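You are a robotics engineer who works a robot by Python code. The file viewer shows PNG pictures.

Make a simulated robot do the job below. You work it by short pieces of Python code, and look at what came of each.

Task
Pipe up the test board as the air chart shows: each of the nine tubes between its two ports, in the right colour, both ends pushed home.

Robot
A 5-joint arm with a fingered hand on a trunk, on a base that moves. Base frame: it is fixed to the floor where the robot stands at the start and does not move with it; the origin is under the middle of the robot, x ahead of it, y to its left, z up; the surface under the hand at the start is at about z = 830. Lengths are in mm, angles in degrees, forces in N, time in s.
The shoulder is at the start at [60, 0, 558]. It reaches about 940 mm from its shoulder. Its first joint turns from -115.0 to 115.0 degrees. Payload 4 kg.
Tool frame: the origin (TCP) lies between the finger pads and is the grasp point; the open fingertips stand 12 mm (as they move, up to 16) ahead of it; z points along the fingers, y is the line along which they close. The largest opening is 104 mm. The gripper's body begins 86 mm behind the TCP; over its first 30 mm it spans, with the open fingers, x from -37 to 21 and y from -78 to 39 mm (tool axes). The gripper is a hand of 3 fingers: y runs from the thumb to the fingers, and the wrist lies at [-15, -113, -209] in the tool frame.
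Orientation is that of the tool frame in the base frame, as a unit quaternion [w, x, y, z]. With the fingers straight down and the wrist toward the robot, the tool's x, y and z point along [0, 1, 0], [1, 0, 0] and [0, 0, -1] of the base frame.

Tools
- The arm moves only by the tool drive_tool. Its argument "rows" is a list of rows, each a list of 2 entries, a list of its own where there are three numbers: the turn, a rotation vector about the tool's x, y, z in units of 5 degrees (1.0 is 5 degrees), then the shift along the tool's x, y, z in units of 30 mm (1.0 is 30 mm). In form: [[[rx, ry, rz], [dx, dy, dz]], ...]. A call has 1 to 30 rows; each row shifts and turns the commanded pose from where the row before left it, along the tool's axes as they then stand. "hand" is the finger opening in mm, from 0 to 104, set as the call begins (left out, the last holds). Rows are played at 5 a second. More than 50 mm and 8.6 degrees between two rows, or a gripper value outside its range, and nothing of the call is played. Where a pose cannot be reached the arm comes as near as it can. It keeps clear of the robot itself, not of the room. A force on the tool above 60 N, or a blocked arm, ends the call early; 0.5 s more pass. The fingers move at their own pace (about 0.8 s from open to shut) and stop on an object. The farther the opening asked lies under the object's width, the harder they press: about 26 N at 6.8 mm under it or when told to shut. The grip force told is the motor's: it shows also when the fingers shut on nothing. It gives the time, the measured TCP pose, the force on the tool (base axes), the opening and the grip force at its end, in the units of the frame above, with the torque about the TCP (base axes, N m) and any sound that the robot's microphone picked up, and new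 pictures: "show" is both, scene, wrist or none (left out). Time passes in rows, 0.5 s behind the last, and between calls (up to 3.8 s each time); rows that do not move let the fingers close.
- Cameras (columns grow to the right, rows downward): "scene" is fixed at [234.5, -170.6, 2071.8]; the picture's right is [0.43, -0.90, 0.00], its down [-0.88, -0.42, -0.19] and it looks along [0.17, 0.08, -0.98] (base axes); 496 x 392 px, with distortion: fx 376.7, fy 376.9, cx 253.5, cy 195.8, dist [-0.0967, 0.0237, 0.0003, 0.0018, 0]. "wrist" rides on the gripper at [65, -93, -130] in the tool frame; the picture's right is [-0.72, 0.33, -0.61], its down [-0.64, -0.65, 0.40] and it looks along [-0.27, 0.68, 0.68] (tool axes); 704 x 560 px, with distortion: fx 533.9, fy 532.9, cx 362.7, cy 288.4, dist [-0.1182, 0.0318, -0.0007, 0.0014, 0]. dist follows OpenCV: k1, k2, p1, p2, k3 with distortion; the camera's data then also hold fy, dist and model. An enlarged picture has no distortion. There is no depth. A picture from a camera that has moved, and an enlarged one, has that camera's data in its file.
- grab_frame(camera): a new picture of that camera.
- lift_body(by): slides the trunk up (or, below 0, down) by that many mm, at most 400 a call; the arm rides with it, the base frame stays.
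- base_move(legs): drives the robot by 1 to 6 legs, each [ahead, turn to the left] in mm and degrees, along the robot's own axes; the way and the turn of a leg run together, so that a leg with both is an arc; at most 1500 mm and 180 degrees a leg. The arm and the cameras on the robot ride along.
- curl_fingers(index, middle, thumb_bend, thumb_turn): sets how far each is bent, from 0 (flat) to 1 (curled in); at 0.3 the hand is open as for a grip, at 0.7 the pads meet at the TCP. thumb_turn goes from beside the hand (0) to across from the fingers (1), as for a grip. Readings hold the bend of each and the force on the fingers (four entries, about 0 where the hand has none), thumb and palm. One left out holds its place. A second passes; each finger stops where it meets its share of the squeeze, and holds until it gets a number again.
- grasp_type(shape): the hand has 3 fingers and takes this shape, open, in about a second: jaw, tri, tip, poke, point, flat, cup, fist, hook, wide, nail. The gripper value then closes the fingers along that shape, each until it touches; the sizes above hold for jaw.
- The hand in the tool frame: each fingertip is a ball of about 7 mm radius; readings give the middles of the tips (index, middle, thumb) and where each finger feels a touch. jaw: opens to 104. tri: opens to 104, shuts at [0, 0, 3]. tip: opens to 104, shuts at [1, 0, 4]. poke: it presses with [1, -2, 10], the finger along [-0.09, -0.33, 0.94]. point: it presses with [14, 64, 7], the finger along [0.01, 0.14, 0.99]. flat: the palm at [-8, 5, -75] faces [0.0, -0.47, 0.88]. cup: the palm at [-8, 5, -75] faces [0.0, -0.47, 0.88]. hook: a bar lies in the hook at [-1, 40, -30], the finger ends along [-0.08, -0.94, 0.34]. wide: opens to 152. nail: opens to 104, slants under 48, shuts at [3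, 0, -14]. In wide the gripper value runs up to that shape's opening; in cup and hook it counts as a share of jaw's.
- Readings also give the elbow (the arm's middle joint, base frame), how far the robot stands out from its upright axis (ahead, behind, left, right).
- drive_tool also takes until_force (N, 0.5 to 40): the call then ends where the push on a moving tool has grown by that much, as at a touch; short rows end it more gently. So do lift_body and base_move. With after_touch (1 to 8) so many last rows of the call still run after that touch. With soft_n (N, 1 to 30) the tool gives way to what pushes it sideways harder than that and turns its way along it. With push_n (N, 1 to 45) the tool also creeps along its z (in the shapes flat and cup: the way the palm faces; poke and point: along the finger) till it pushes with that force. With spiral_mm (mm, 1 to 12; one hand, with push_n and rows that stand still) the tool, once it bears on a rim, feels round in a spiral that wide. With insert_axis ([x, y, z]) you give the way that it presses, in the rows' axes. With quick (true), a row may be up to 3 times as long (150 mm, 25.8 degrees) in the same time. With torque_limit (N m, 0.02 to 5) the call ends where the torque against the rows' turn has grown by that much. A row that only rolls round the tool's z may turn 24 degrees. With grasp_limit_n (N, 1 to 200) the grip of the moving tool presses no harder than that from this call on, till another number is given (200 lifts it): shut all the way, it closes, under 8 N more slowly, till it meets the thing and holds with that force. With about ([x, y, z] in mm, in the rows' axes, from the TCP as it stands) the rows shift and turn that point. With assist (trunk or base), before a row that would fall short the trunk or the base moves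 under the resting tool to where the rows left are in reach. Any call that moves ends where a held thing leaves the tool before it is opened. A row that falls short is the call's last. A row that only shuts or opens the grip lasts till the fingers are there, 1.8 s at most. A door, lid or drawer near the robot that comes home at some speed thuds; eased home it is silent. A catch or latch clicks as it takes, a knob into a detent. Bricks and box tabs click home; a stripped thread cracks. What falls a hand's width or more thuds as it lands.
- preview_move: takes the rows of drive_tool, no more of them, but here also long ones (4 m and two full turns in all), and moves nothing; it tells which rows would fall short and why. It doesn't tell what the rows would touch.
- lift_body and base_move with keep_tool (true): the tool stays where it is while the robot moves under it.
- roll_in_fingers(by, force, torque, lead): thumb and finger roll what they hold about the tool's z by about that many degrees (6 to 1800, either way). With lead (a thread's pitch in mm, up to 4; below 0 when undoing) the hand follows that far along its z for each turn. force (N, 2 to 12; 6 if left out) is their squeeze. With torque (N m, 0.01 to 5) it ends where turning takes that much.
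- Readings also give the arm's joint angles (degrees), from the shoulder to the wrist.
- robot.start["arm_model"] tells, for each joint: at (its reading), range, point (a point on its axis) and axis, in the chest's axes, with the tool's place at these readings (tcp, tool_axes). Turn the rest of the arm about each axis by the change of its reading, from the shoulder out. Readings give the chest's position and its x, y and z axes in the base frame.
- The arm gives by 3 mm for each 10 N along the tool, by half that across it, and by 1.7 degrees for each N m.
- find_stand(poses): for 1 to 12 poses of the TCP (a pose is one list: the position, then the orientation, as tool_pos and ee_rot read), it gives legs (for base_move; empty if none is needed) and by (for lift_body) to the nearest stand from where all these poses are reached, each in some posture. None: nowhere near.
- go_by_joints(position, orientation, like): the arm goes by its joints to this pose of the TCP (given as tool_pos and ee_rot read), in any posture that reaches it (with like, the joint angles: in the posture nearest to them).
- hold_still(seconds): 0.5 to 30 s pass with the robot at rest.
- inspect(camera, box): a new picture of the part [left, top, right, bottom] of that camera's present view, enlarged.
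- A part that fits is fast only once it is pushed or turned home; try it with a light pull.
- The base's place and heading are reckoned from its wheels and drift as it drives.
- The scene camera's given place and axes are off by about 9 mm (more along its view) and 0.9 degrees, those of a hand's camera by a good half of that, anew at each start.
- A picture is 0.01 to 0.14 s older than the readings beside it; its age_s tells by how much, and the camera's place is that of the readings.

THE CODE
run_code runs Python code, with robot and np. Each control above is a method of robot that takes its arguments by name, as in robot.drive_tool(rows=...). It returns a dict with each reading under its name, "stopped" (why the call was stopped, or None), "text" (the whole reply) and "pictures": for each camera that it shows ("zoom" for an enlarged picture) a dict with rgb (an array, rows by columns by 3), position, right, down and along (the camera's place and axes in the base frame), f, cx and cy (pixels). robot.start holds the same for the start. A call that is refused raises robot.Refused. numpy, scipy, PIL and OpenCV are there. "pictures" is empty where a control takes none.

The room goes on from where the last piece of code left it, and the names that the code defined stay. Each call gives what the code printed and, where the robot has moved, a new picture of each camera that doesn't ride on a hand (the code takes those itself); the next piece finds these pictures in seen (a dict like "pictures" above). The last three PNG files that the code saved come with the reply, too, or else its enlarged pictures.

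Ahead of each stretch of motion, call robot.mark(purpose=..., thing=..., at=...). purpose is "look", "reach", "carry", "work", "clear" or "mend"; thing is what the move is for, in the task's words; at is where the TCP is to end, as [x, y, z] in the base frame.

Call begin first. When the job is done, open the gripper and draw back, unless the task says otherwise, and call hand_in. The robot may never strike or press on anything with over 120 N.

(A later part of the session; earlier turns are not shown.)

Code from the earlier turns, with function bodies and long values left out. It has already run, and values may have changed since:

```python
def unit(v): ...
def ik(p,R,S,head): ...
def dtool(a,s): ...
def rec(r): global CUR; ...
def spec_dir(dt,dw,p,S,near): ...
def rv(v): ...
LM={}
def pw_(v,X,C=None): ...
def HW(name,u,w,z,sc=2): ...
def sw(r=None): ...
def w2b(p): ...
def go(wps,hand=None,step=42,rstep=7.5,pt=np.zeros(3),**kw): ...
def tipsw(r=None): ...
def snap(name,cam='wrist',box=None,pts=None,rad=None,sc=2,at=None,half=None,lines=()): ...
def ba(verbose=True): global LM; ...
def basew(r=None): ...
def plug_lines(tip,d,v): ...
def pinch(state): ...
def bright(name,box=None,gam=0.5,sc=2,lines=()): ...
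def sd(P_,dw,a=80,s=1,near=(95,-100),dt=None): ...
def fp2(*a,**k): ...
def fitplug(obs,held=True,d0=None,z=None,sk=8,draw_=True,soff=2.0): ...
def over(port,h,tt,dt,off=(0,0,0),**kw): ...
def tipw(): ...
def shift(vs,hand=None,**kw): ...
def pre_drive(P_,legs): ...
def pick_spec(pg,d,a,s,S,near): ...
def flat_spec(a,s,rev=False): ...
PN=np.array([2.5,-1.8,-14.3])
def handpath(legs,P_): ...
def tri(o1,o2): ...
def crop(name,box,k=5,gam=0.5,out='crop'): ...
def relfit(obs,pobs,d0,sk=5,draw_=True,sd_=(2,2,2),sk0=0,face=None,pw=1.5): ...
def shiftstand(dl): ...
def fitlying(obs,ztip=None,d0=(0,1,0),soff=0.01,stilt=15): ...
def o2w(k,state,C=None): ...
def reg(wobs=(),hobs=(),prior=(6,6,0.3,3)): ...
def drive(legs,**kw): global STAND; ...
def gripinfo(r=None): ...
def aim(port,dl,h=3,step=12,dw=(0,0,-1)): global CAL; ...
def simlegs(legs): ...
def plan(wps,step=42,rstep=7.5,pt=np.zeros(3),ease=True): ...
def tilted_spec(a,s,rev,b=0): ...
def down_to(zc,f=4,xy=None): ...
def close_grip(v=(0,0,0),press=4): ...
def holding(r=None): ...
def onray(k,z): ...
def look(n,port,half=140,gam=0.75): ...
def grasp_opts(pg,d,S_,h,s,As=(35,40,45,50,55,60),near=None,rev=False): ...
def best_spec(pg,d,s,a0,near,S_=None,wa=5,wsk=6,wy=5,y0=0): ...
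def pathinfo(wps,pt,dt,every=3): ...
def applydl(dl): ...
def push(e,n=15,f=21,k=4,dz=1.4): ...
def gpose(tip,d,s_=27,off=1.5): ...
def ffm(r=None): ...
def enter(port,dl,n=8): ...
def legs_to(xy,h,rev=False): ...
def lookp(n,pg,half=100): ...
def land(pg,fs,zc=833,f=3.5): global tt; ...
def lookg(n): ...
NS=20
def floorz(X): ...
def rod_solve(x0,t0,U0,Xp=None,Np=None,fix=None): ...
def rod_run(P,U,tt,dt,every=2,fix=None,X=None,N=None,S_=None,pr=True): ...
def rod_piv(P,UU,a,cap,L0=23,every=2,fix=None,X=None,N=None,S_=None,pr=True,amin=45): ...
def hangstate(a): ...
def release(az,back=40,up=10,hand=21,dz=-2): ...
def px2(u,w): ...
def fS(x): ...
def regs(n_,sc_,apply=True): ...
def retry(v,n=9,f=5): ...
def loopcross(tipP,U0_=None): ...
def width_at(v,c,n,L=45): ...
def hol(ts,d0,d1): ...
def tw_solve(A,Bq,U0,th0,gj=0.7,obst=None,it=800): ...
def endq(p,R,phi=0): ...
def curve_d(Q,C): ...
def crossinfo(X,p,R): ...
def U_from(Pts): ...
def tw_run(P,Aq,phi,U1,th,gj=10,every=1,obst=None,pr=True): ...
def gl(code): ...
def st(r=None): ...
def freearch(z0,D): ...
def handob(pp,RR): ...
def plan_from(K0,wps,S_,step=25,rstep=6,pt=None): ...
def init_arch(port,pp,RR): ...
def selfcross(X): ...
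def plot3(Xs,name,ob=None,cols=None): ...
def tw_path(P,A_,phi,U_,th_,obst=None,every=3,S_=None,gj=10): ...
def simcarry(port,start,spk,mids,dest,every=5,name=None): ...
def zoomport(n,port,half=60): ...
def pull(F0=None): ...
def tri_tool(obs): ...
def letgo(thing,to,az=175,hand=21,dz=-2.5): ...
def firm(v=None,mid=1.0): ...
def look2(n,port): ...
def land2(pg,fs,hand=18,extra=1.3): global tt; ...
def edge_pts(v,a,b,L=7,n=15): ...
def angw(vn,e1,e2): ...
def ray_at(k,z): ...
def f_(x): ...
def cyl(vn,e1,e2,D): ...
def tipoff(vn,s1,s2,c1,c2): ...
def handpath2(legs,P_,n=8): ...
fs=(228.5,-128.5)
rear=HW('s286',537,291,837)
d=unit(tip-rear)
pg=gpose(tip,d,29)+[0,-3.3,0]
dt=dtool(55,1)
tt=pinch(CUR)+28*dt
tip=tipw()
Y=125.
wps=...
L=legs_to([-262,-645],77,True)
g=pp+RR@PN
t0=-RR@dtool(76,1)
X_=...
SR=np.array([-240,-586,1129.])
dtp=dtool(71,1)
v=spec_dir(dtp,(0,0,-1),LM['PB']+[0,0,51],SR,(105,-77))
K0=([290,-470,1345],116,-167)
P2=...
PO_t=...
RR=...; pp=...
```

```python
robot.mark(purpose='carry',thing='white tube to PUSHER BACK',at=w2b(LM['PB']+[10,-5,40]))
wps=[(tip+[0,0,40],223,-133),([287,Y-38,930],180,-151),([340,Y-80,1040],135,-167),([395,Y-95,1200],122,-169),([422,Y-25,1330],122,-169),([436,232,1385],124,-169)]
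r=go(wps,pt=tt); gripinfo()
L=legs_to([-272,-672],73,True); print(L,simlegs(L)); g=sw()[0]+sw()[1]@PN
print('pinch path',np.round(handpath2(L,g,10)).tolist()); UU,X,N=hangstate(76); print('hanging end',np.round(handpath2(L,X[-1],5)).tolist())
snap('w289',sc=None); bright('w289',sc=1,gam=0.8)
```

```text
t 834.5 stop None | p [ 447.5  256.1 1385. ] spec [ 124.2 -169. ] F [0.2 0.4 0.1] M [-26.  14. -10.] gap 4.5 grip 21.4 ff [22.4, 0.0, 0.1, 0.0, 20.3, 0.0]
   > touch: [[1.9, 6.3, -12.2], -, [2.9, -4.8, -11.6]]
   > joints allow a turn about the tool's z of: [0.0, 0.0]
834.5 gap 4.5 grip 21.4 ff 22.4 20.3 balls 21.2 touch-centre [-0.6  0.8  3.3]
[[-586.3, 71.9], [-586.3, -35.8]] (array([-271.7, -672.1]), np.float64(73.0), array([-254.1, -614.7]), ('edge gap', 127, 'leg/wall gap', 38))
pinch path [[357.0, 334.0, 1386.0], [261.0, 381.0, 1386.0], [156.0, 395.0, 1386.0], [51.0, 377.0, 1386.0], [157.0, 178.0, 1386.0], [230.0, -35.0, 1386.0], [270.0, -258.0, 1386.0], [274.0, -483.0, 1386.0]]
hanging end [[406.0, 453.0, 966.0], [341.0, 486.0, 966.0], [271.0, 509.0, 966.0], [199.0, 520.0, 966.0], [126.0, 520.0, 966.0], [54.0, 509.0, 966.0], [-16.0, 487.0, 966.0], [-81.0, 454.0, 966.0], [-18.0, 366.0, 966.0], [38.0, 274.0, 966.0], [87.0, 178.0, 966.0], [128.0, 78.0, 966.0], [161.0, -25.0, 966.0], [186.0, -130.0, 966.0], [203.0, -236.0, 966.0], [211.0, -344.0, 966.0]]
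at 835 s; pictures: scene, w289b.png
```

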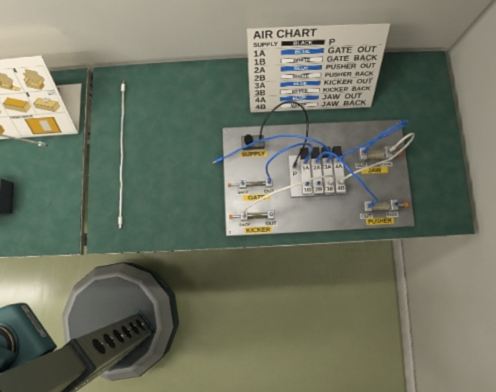

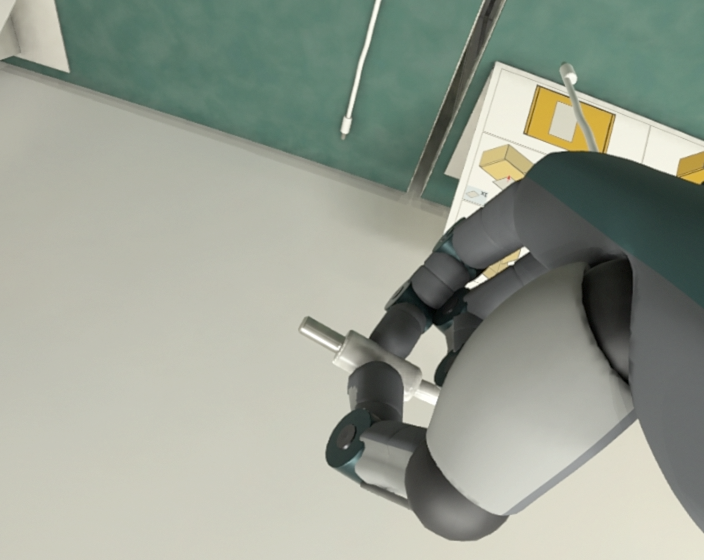

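```python
r=drive(L); gripinfo(); print(tipw())
p,R,S,hd=sw()
snap('s290','scene',at=p,half=45,pts=tipsw()[[0,2]],rad=7); snap('w290',sc=1,pts=np.array([LM[k] for k in ['GB','GO','KB','KO','B1','B2','B3','knob','S','P']]),rad=5)
```

```text
plan (array([-271.7, -672.1]), np.float64(73.0), array([-254.1, -614.7]), ('edge gap', 127, 'leg/wall gap', 38))
t 844.8 stop None | p [ 290.8 -467.4 1386.1] spec [ 124.2 -169.4] F [ 0.4  0.6 -0.7] M [-54. -16. -20.] gap 4.5 grip 21.2 ff [21.8, 0.1, 0.1, 0.0, 20.1, 0.1]
   > touch: [[2.3, 5.3, -12.0], -, [4.0, -4.9, -12.0]]
   > cut short: leg 1
(array([-265.2, -666.2]), np.float64(73.5431392208995))
844.8 gap 4.5 grip 21.2 ff 21.8 20.1 balls 21.2 touch-centre [0.1 0.2 3.2]
[ 298.6 -491.7 1381.8]
at 846 s; pictures: scene, s290.png, w290.png
```

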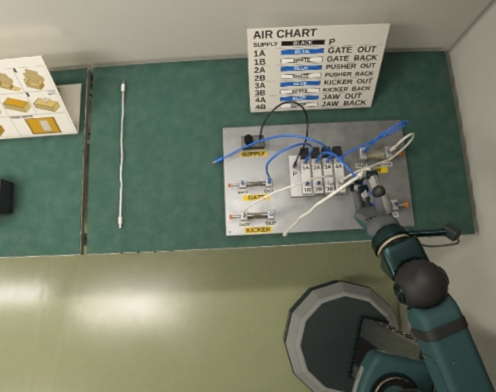

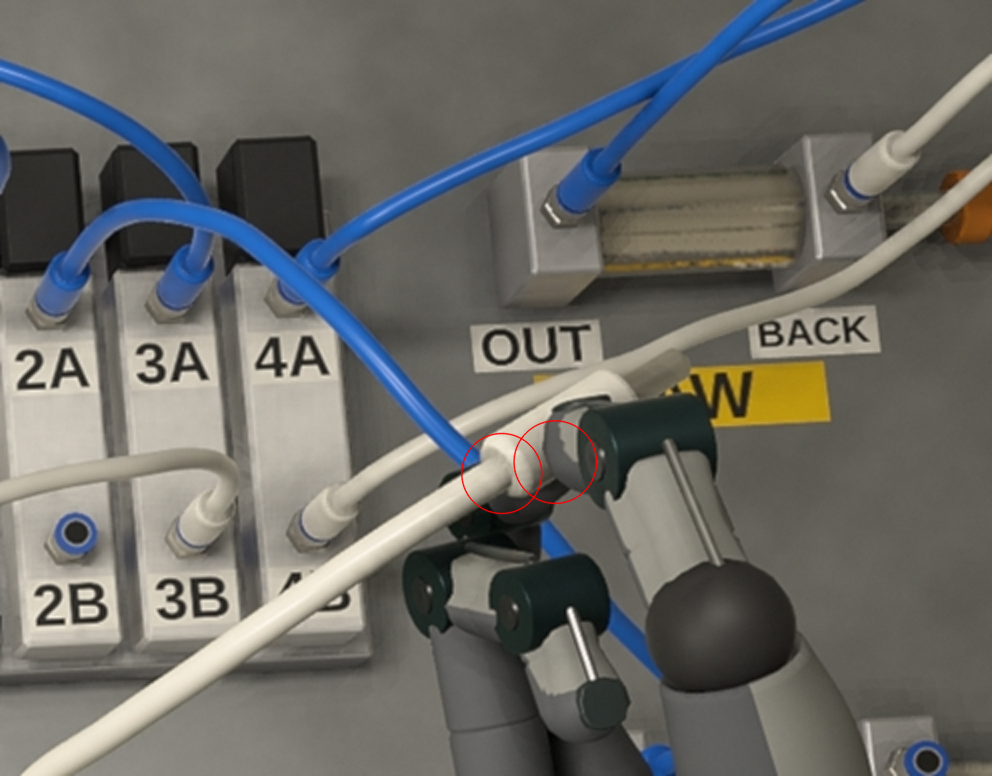

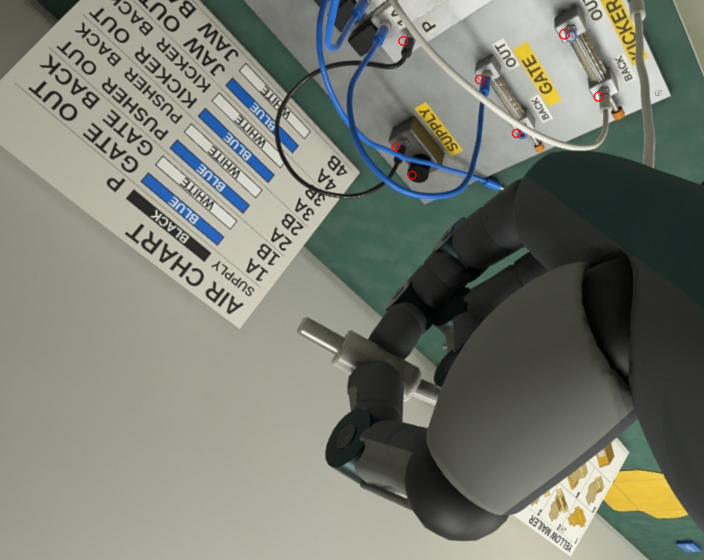

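```python
g=p+R@pinch(CUR)
a_=HW('s290',680,364,g[2]-3); b_=HW('s290',492,470,g[2]+1); dd=unit(a_-b_); q=R.T@dd; off=a_-28*dd-g; print(np.linalg.norm(a_-b_),'a',np.degrees(np.arctan2(q[0],q[2])),'off',off)
applydl([off[0],off[1],0]); p,R,S,hd=sw(); print(S,hd,p+R@PN)
snap('s291','scene',at=[235,-360,950],half=30)
```

```text
40.169268490249124 a 74.06758481474876 off [ 2.  -4.9 -0.2]
[-246.2 -613.6 1128.4] 73.5431392208995 [ 279.2 -477.6 1386.9]
at 847 s; pictures: s291.png
```

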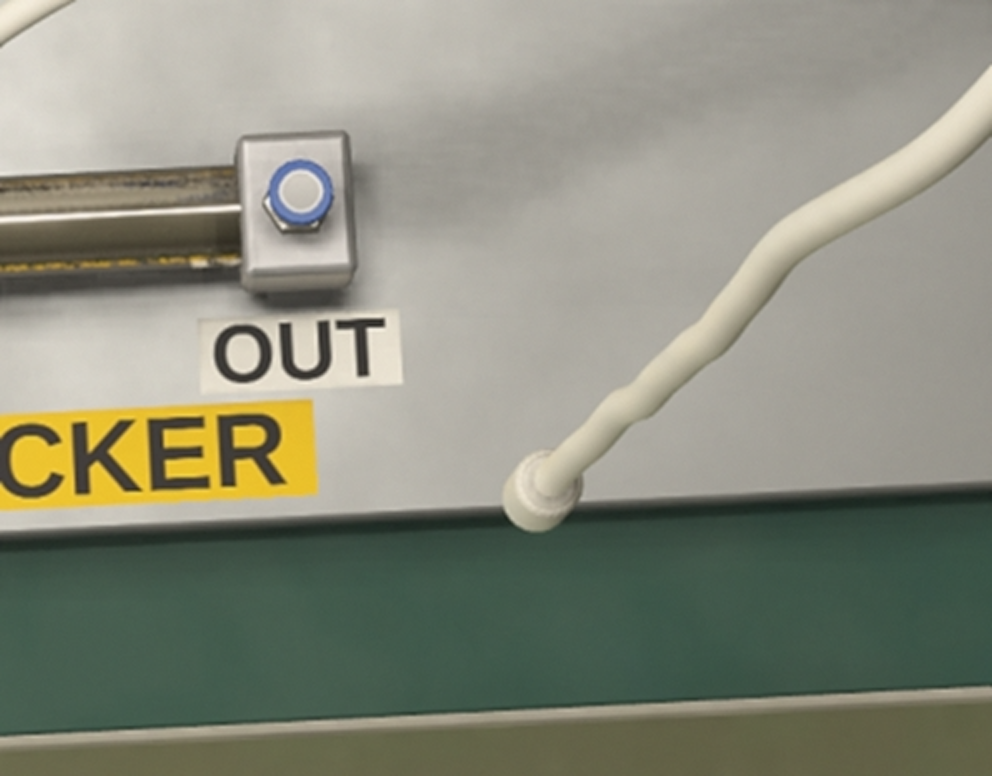

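```python
E=HW('s291',534,503,975); g=p+R@PN; print(E)
sh=np.array([247-14,-357])-E[:2]; k=g[:2]+sh; print(sh,k)
K0=([k[0],k[1],1345],117,-167); K1=([k[0]-5,k[1]-13,1250],109,-158); K2=([k[0]-9,k[1]-30,1222],106,-153)
r=go([K0,K1,K2],pt=PN,step=24); gripinfo()
snap('s292','scene',at=[250,-380,900],half=40)
```

```text
[ 211.5 -362.   975. ]
[21.5  5. ] [ 300.7 -472.6]
t 848.8 stop None | p [ 307.2 -499.7 1226.5] spec [ 106.  -152.9] F [ 0.2 -0.3 -0.7] M [ -9.   5. -20.] gap 4.5 grip 21.0 ff [21.6, 0.0, 0.0, 0.1, 20.2, 0.1]
   > touch: [[1.9, 6.0, -11.8], -, [4.5, -4.7, -11.8]]
   > joints allow a turn about the tool's z of: [0.0, 0.0]
848.8 gap 4.5 grip 21.0 ff 21.6 20.2 balls 20.8 touch-centre [-0.5  0.5  3.1]
at 849 s; pictures: scene, s292.png
```

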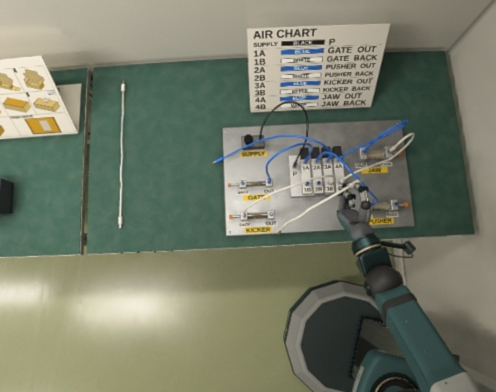

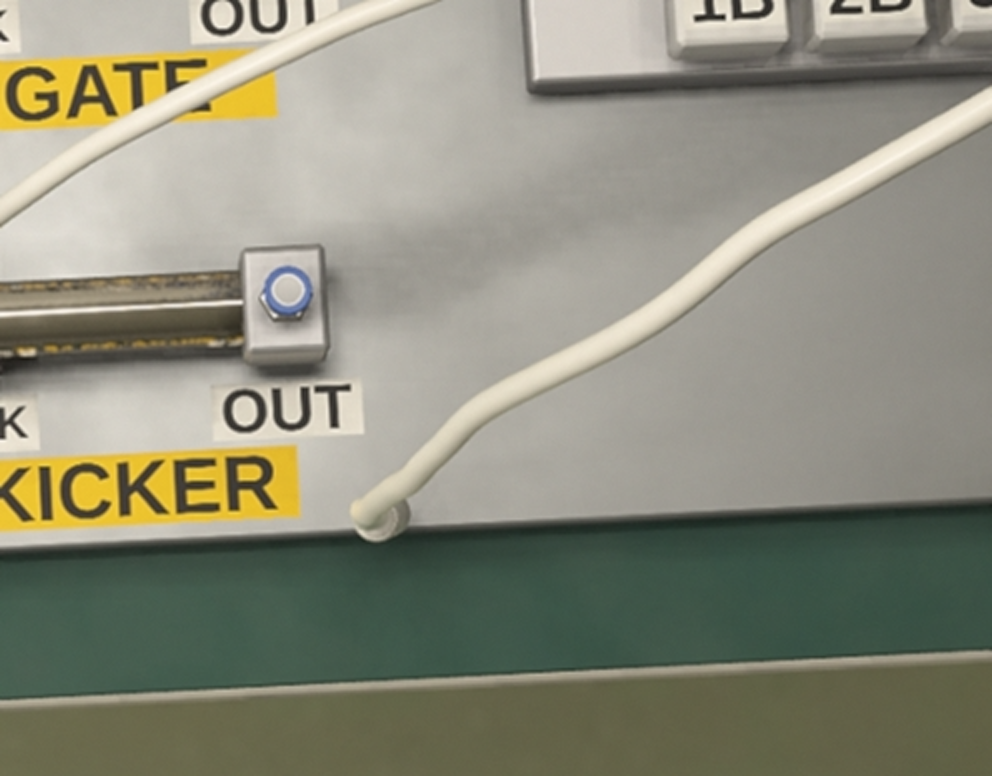

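```python
print(HW('s292',380,519,876),HW('s292',383,517,838))
v=snap('w292',sc=1,pts=np.array([[230,-358,838.]]),rad=6); print(pw_(v,[230,-358,838.]))
```

```text
[ 221.  -349.5  876. ] [ 224.5 -353.   838. ]
[[ 718.7 -224.2]]
at 853 s; pictures: w292.png
```

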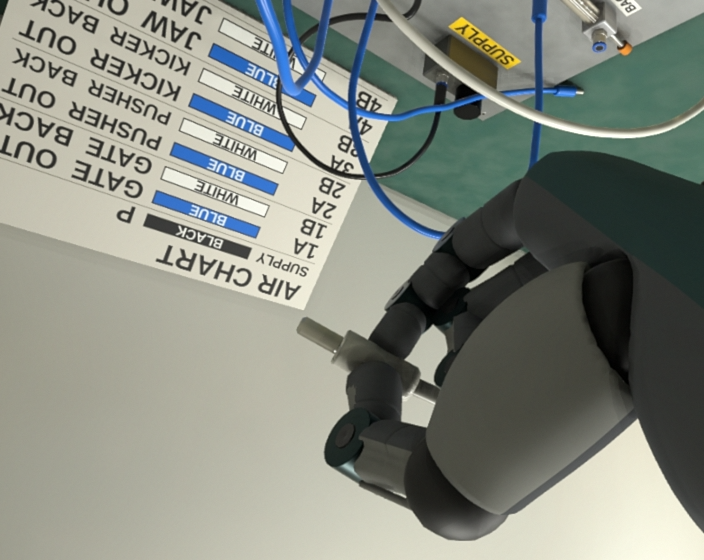

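```python
robot.mark(purpose='mend',thing='white tube, free end too near the board edge',at=w2b(sw()[0]+[22,-4,0]))
k2=np.array(K2[0]); 
r=go([(k2+[6,10,28],109,-157),(k2+[17,14,42],110,-159),(k2+[25,12,36],110,-159),(k2+[26,8,20],108,-157),(k2+[24,-4,-2],106,-153)],pt=PN,step=12); gripinfo()
snap('s293','scene',at=[250,-380,900],half=40); print(sw()[0]+sw()[1]@PN)
```

```text
t 855.4 stop None | p [ 329.4 -505.  1223. ] spec [ 106.  -153.2] F [ 0.4 -0.1  0.2] M [-10. -40.  10.] gap 4.6 grip 22.5 ff [22.7, 0.0, 0.0, 0.0, 21.3, 0.0]
   > touch: [[4.2, 6.7, -12.5], -, [3.6, -5.0, -11.6]]
   > joints allow a turn about the tool's z of: [0.0, 0.0]
855.4 gap 4.6 grip 22.5 ff 22.7 21.3 balls 20.8 touch-centre [0.2 0.7 2.8]
[ 315.4 -507.3 1219.2]
at 855 s; pictures: scene, s293.png
```

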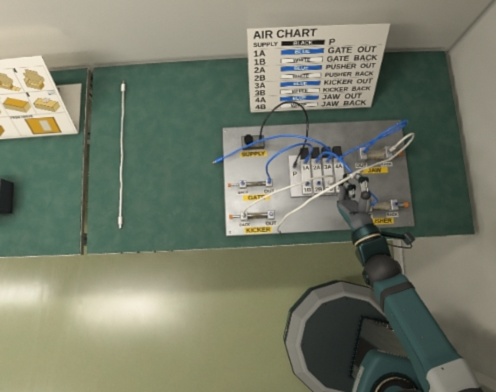

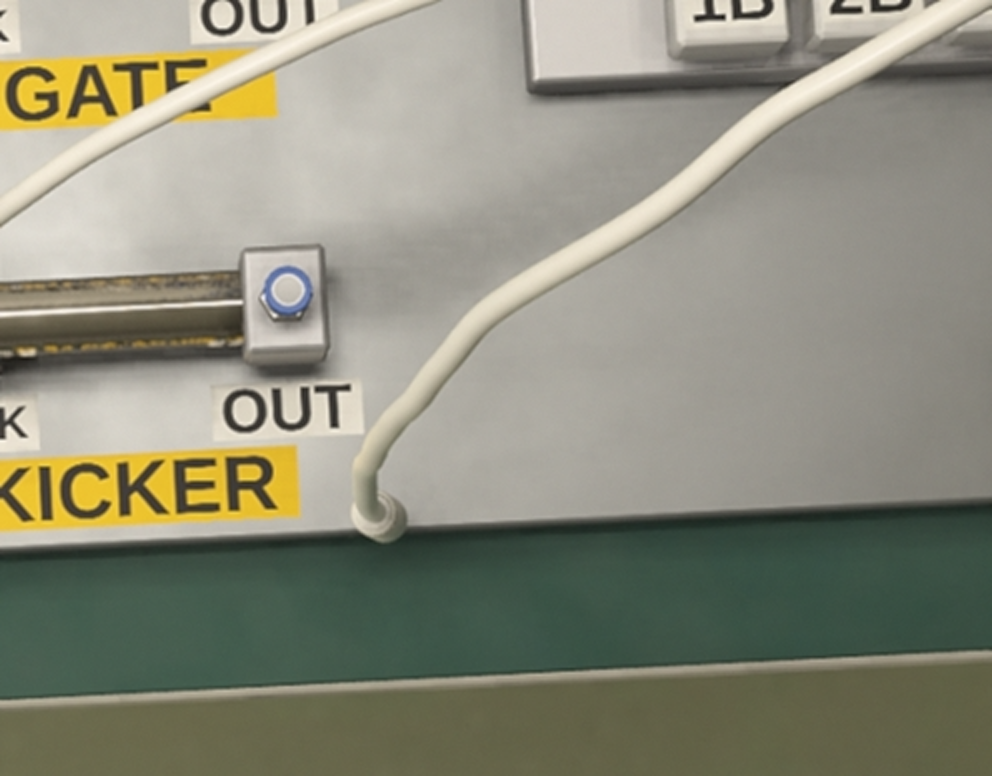

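```python
r=go([(k2+[28,12,40],110,-159),(k2+[31,20,85],114,-164)],pt=PN,step=16); gripinfo(); r=rec(robot.hold_still(seconds=0.6))
snap('s294','scene',at=[250,-380,900],half=40); print(sw()[0]+sw()[1]@PN)
```

```text
t 858.0 stop None | p [ 334.7 -477.4 1308.8] spec [ 113.8 -163.7] F [-0.2 -1.5  0. ] M [-51. -52. -20.] gap 4.7 grip 22.4 ff [23.7, 0.1, 0.0, 0.1, 21.4, 0.1]
   > touch: [[2.0, 6.1, -11.9], -, [3.7, -4.9, -10.9]]
   > joints allow a turn about the tool's z of: [0.0, 0.0]
858.0 gap 4.7 grip 22.4 ff 23.7 21.4 balls 20.8 touch-centre [-0.9  0.4  3.5]
[ 320.8 -481.6 1306.7]
at 859 s; pictures: scene, s294.png
```

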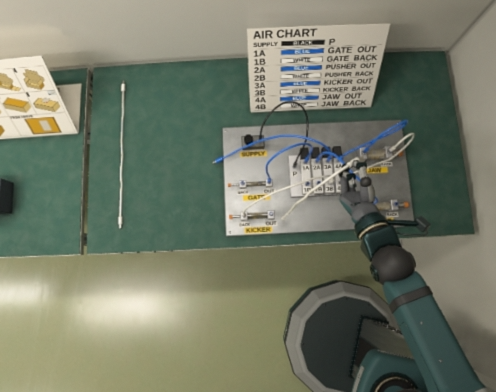

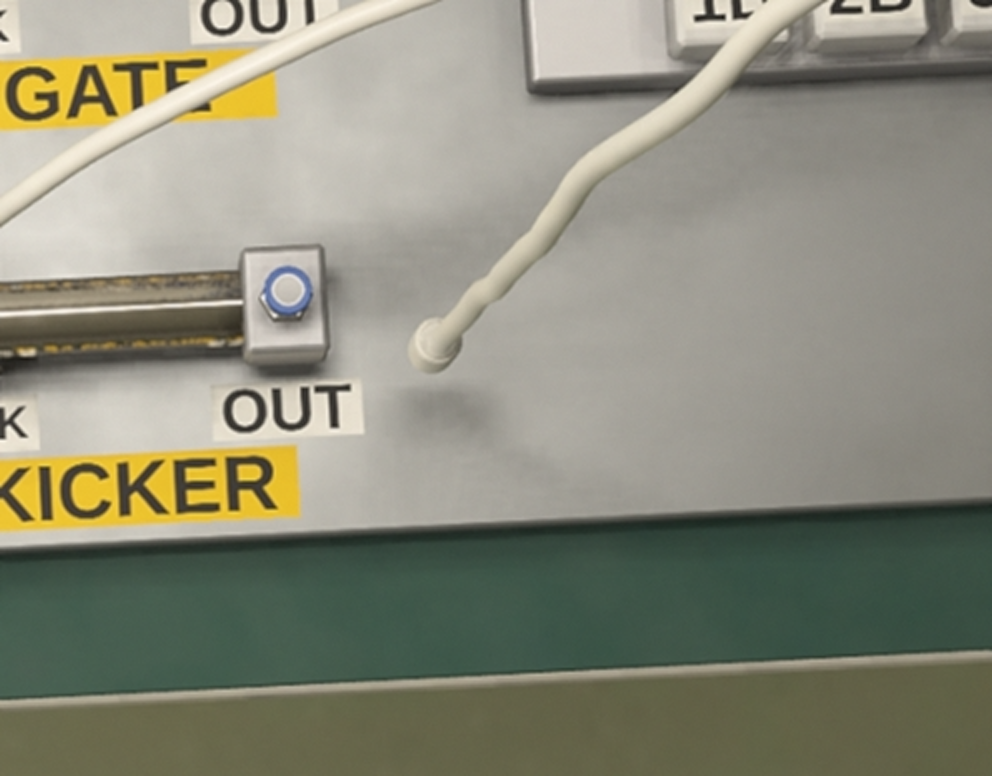

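```python
print(HW('s294',431,350,875)); snap('s295','scene',at=[250,-380,900],half=40)
```

```text
[ 264.  -365.5  875. ]
at 860 s; pictures: s295.png
```

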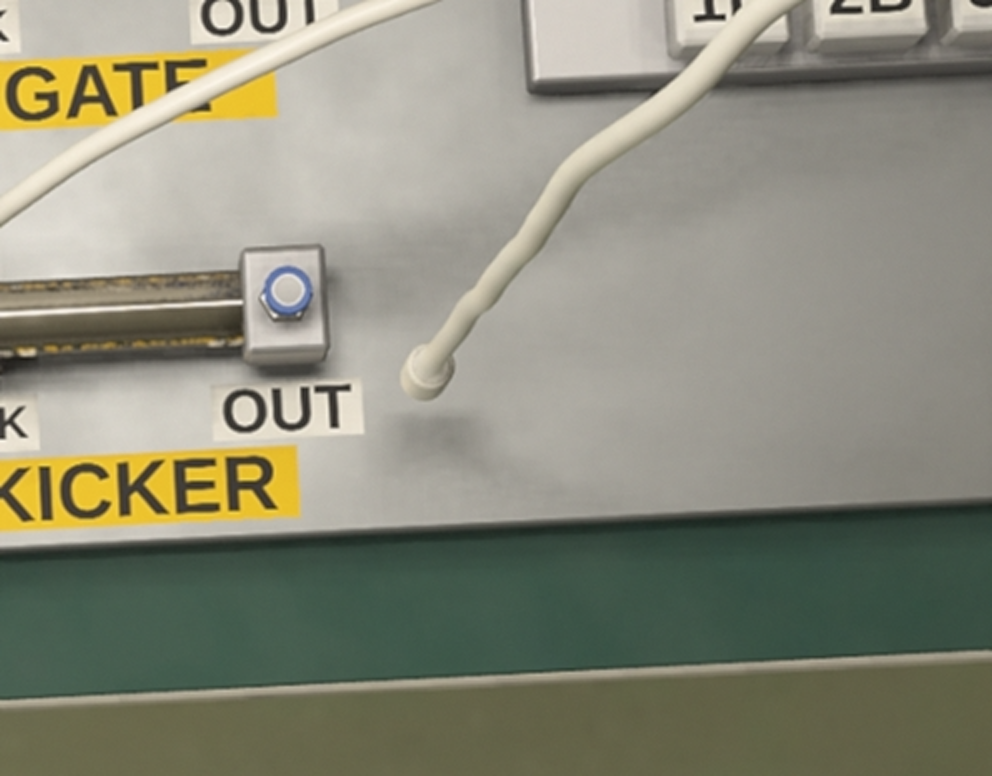

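```python
robot.mark(purpose='carry',thing='white tube to PUSHER BACK',at=w2b(LM['PB']+[10,-5,50]))
p,R,S,hd=sw(); dt=dtool(72,1); tt=pinch(CUR)+28*dt
w=sd(LM['PB']+[0,0,23],(0,0,-1),dt=dt,near=(105,-77)); hov=(w[0]+[0,-1,28],w[1],w[2]); print(hov)
wps=[([313,-484,1272],111,-161),([304,-503,1222],106,-153),([280,-565,1160],103,-138),([252,-668,1050],103,-106),([266,-735,972],104,-83),hov]
r=go(wps,pt=PN,step=30,rstep=6.5); gripinfo()
look(296,'PB'); snap('w296a',sc=2,pts=np.array([LM[k] for k in ['PB','PO','JO','JB']]),rad=6.2)
```

```text
(array([ 290.8, -733.6,  937.5]), np.float64(104.28765380216288), np.float64(-78.93576769151014))
t 864.6 stop None | p [ 301.4 -744.5  936.6] spec [104.4 -79.1] F [ 0.2  0.4 -0.9] M [-14.  -4.  10.] gap 5.0 grip 21.8 ff [22.6, 0.0, 0.1, 0.1, 21.0, 0.0]
   > touch: [[2.9, 5.8, -12.5], -, [4.2, -5.0, -10.5]]
   > joints allow a turn about the tool's z of: [0.0, 0.0]
864.6 gap 5.0 grip 21.8 ff 22.6 21.0 balls 20.8 touch-centre [-0.2  0.2  3.4]
at 865 s; pictures: scene, w296b.png, s296.png, w296a.png
```

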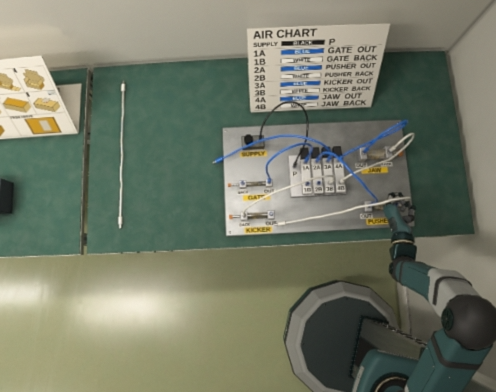

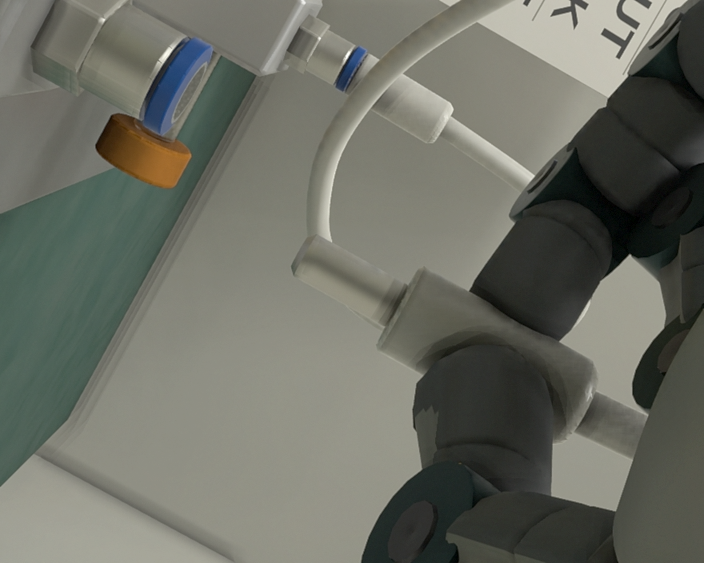

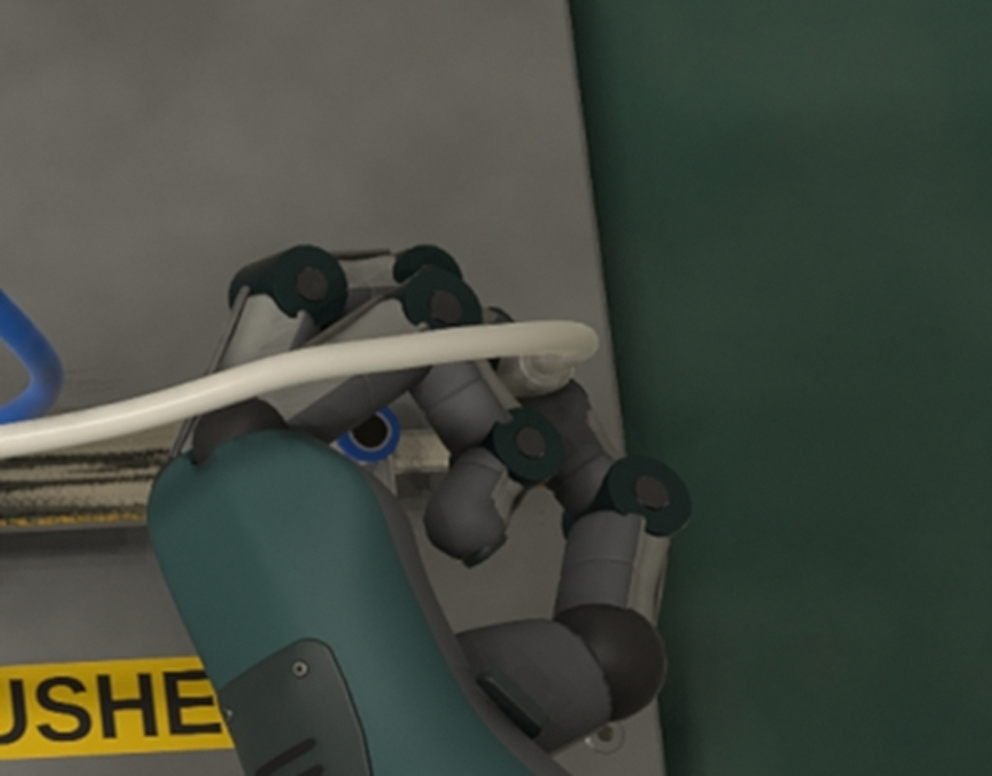

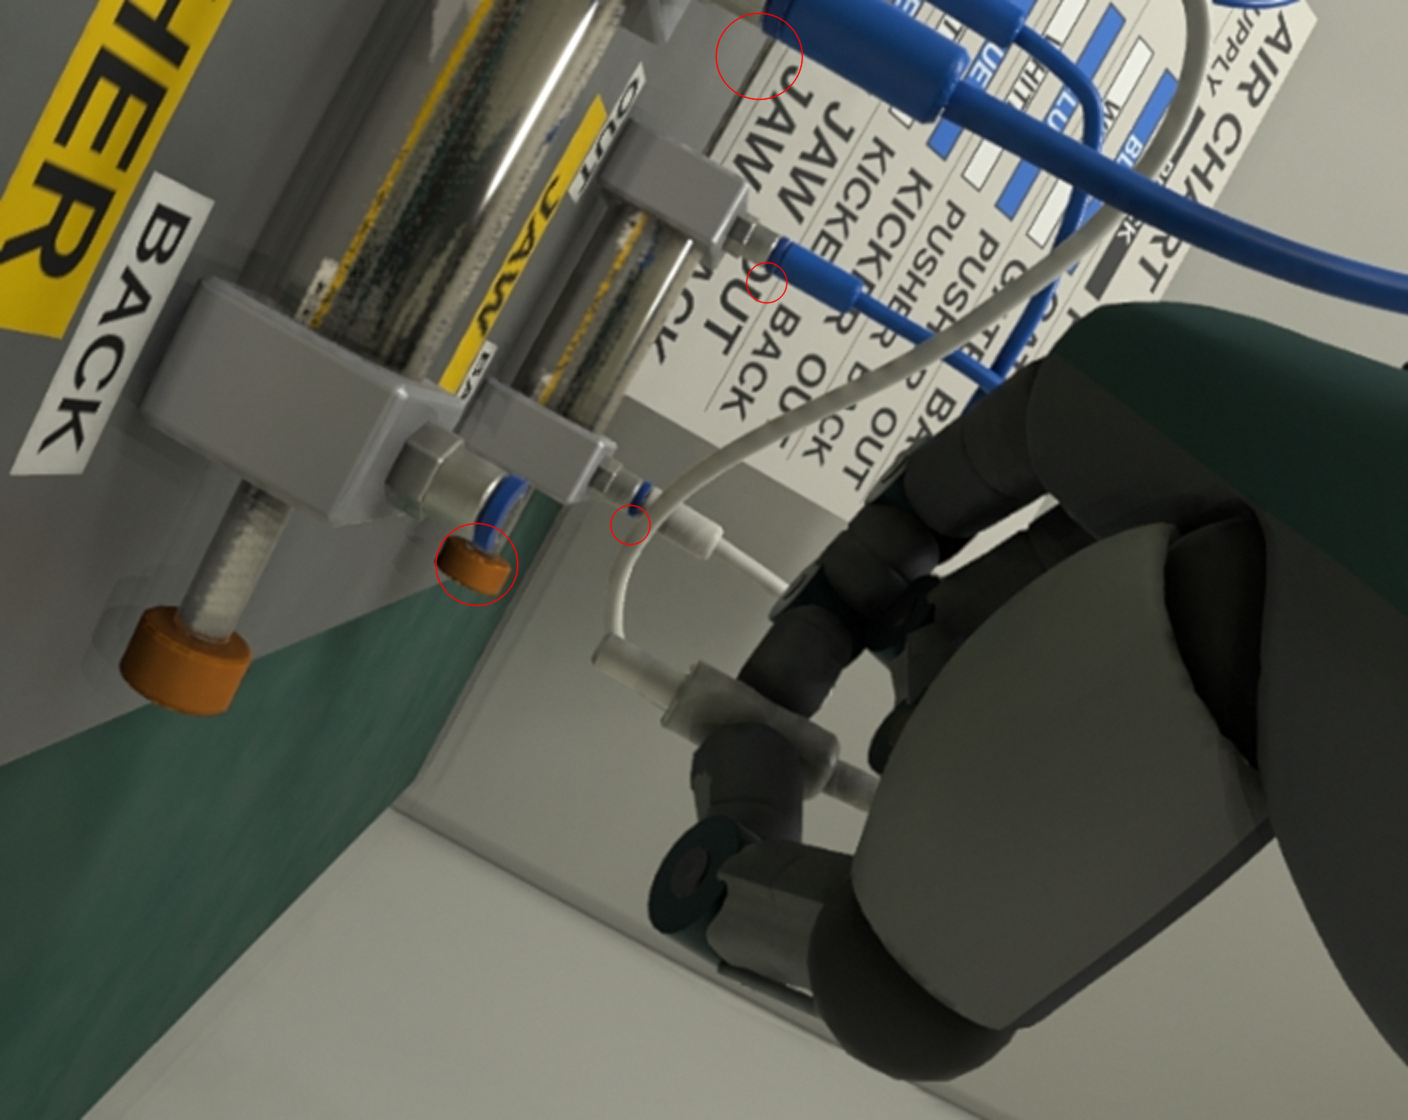

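```python
reg([('w296','PB',190,92,1),('w296a','JO',784,258,2),('w296a','JB',648,502,2),('w296a','PO',786,8,2)],prior=(8,8,0.3,3))
p,R,S,hd=sw(); snap('w297',at=p+R@PN+R@dtool(70,1)*6,half=66,sc=None); bright('w297',sc=1,gam=0.6); snap('s297','scene',at=[255,-390,850],half=30)
```

```text
reg: hand moved by [-1.  -8.6 -0.6] stand [-6.8  0.3 -0.  -2.1] res [-0.8 -0.3 -0.4  0.1 -0.5 -0.4  1.2  0.5]
at 865 s; pictures: w297b.png, s297.png
```

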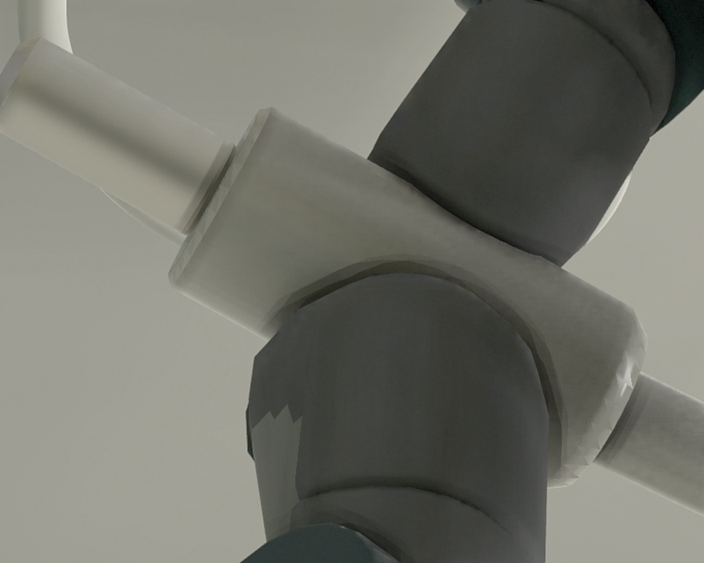

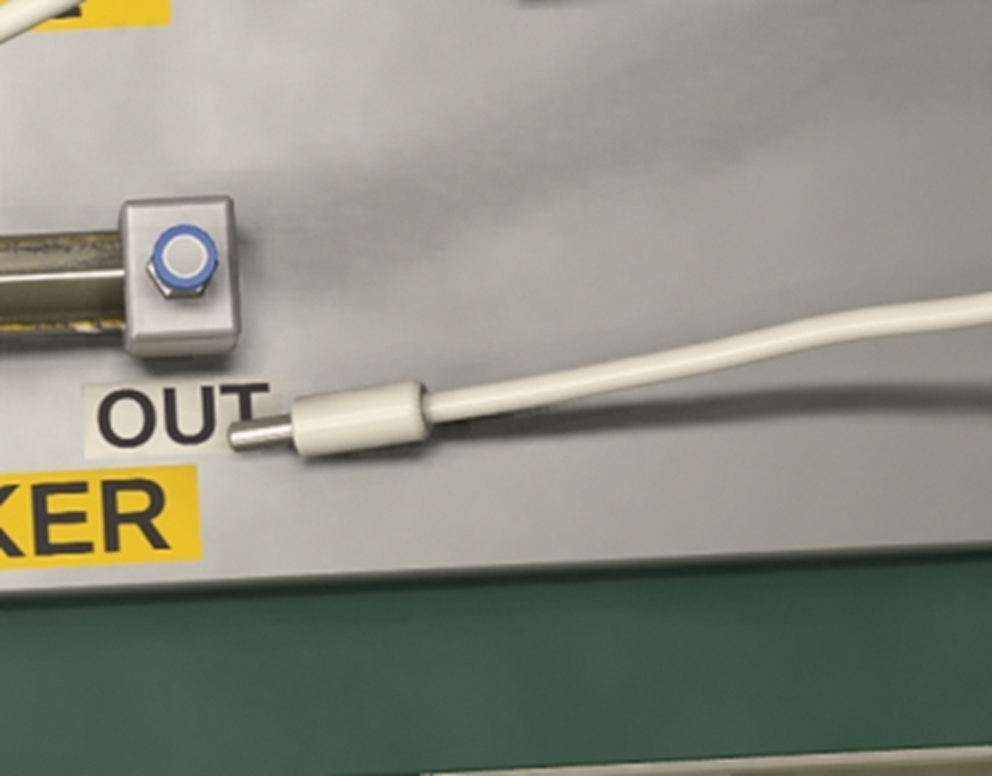

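```python
obs=[('w296',0,303,255,1),('w297',14,214,192,1),('w297',40,602,403,1),('s296',40,546,366,2)]
pobs=[('w296','PB',190,92,1)]
tt,dt,dl=relfit(obs,pobs,dtool(70,1),sd_=(1.5,1.5,1),face=(14,2,1.5),draw_=False)
r=aim('PB',dl,3.5); look2(298,'PB'); zoomport(299,'PB')
```

```text
fit cost 1.2 tip-port [  3.1 -11.6  21.6] sd [1.  0.3 0.3] d [   3.   -2. -100.] tilt 2.1 hand shift [ 0.3 -0.1 -0.6] scale 1.002
  in tool: tip [29.5  1.  -2.2] a 70.0 skew 1.0 pinch from tip 27.5 axis-pinch [ 0.   0.1 -0.1] face 1.5
t 866.4 stop None | p [ 299.2 -743.3  917.6] spec [106.2 -78.6] F [-0.1  0.3 -0.1] M [-22.   1. -10.] gap 5.0 grip 21.9 ff [22.5, 0.1, 0.1, 0.0, 21.0, 0.2]
   > touch: [[2.6, 5.8, -11.3], -, [2.9, -4.8, -11.3]]
   > joints allow a turn about the tool's z of: [10.0, 0.0]
tip-port [ 0.7 -1.4  4.1] port px [203.2 195.3]
at 867 s; pictures: scene, w298b.png, s298.png, w299b.png
```

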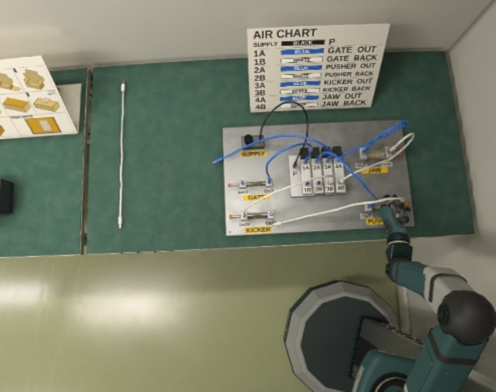

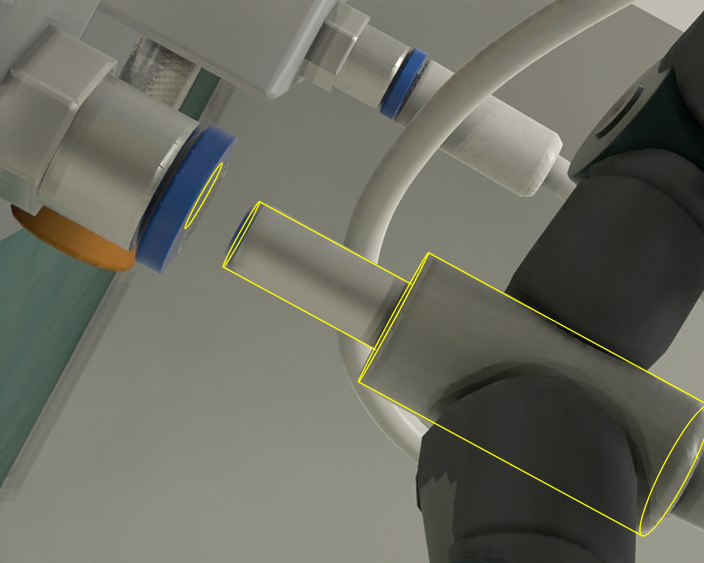

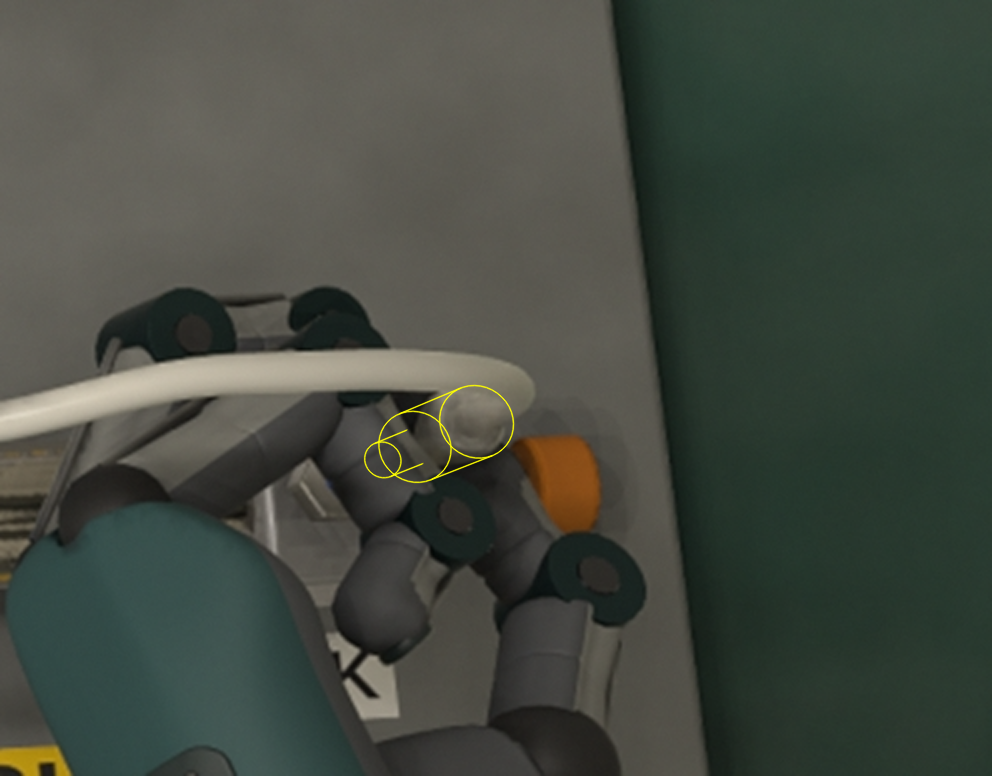

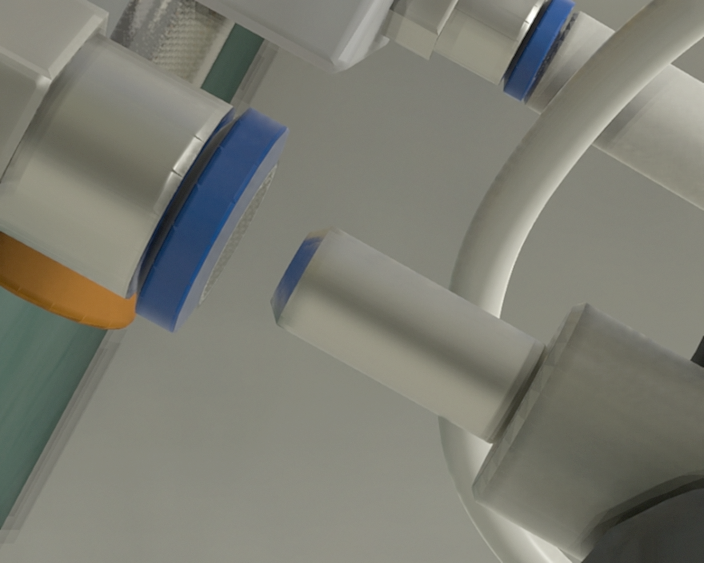

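```python
e=tipoff('w299',((342,231),(430,280)),((285,329),(372,377)),((253,110),(286,126)),((139,315),(171,331)))
obs=[('w299',0,291,272,1),('w299',14,524,399,1),('w298',40,676,470,1),('s298',40,477,423,2)]
pobs=[('w299','PB',233,230,1)]
tt_,dt_,dl=relfit(obs,pobs,dt,sd_=(1.5,1.5,1),face=(14,1.5,1.5),draw_=False)
snap('s299','scene',at=[280,-670,920],half=25)
```

```text
stem-collar [-1.4  0.   8.9] depth -1.4 lateral(left) -0.2 (np.int64(15), np.int64(14)) (np.int64(15), np.int64(15))
fit cost 4.2 tip-port [ 0.  -0.5  3.9] sd [1.  0.2 0.1] d [  -1.    0. -100.] tilt 0.3 hand shift [-0.8  0.9 -0.1] scale 1.011
  in tool: tip [29.5  1.  -2. ] a 70.6 skew 0.7 pinch from tip 28.4 axis-pinch [ 0.   0.2 -0.1] face 2.1
at 867 s; pictures: s299.png
```

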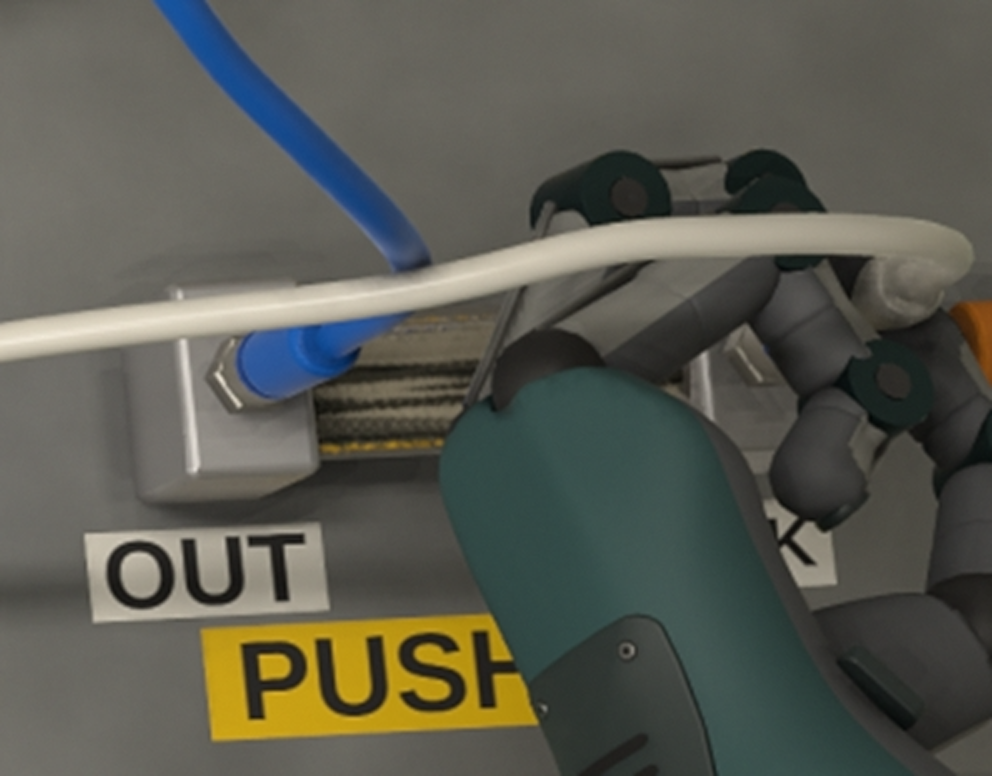

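```python
tt,dt=tt_,dt_; dl=dl+np.array([-0.7,0.2,0])
r=enter('PB',dl); zoomport(300,'PB')
```

```text
[ 0.7  0.3 -3.9]
t 868.6 stop stopped in row 8: the force on the tool changed by as much as was asked; the commanded pose now lies on the row's line, as far along as the tool got | p [ 298.4 -742.1  912.8] spec [106.2 -78.6] F [-0.4  0.1  0.7] M [ 6. 31. 10.] gap 5.0 grip 22.1 ff [22.6, 0.0, 0.0, 0.0, 21.4, 0.0]
   > touch: [[2.9, 6.0, -11.8], -, [3.8, -5.2, -11.1]]
   > joints allow a turn about the tool's z of: [10.0, 0.0]
   > stopped in row 8: the force on the tool changed by as much as was asked; the commanded pose now lies on the row's line, as far along as the tool got
868.6 gap 5.0 grip 22.1 ff 22.6 21.4 balls 20.8 touch-centre [-0.4  0.2  3.5]
tip [ 0.1 -0.3 -0.8] pinch [-0.1 -0.4 27. ]
at 869 s; pictures: scene, w300b.png
```

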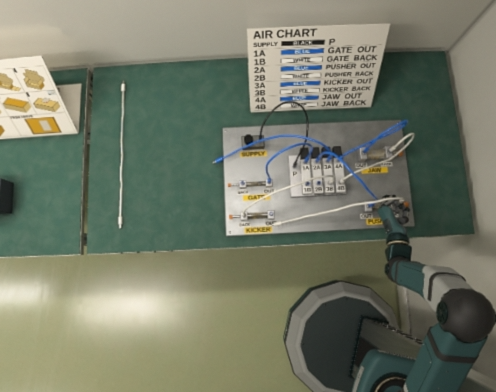

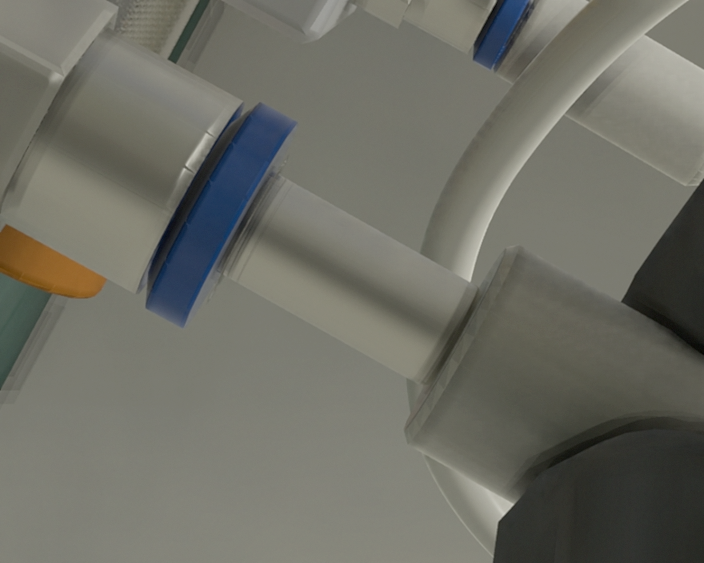

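```python
r=push([0.0,0.0],n=6,f=9,dz=1.3); print(tipw()-LM['PB']); zoomport(301,'PB')
```

```text
t 870.2 stop None | p [ 298.3 -740.3  906.2] spec [106.6 -78.7] F [-2.3 -1.1  4. ] M [-2. 81. 40.] gap 4.9 grip 23.0 ff [22.4, 0.0, 0.0, 0.0, 23.3, 0.0]
   > touch: [[1.6, 6.1, -11.8], -, [5.1, -4.9, -11.0]]
   > joints allow a turn about the tool's z of: [10.0, 0.0]
870.2 gap 4.9 grip 23.0 ff 22.4 23.3 balls 21.1 touch-centre [0.1 0.6 3.6]
[-0.3  1.5 -7.4]
at 870 s; pictures: scene, w301b.png
```

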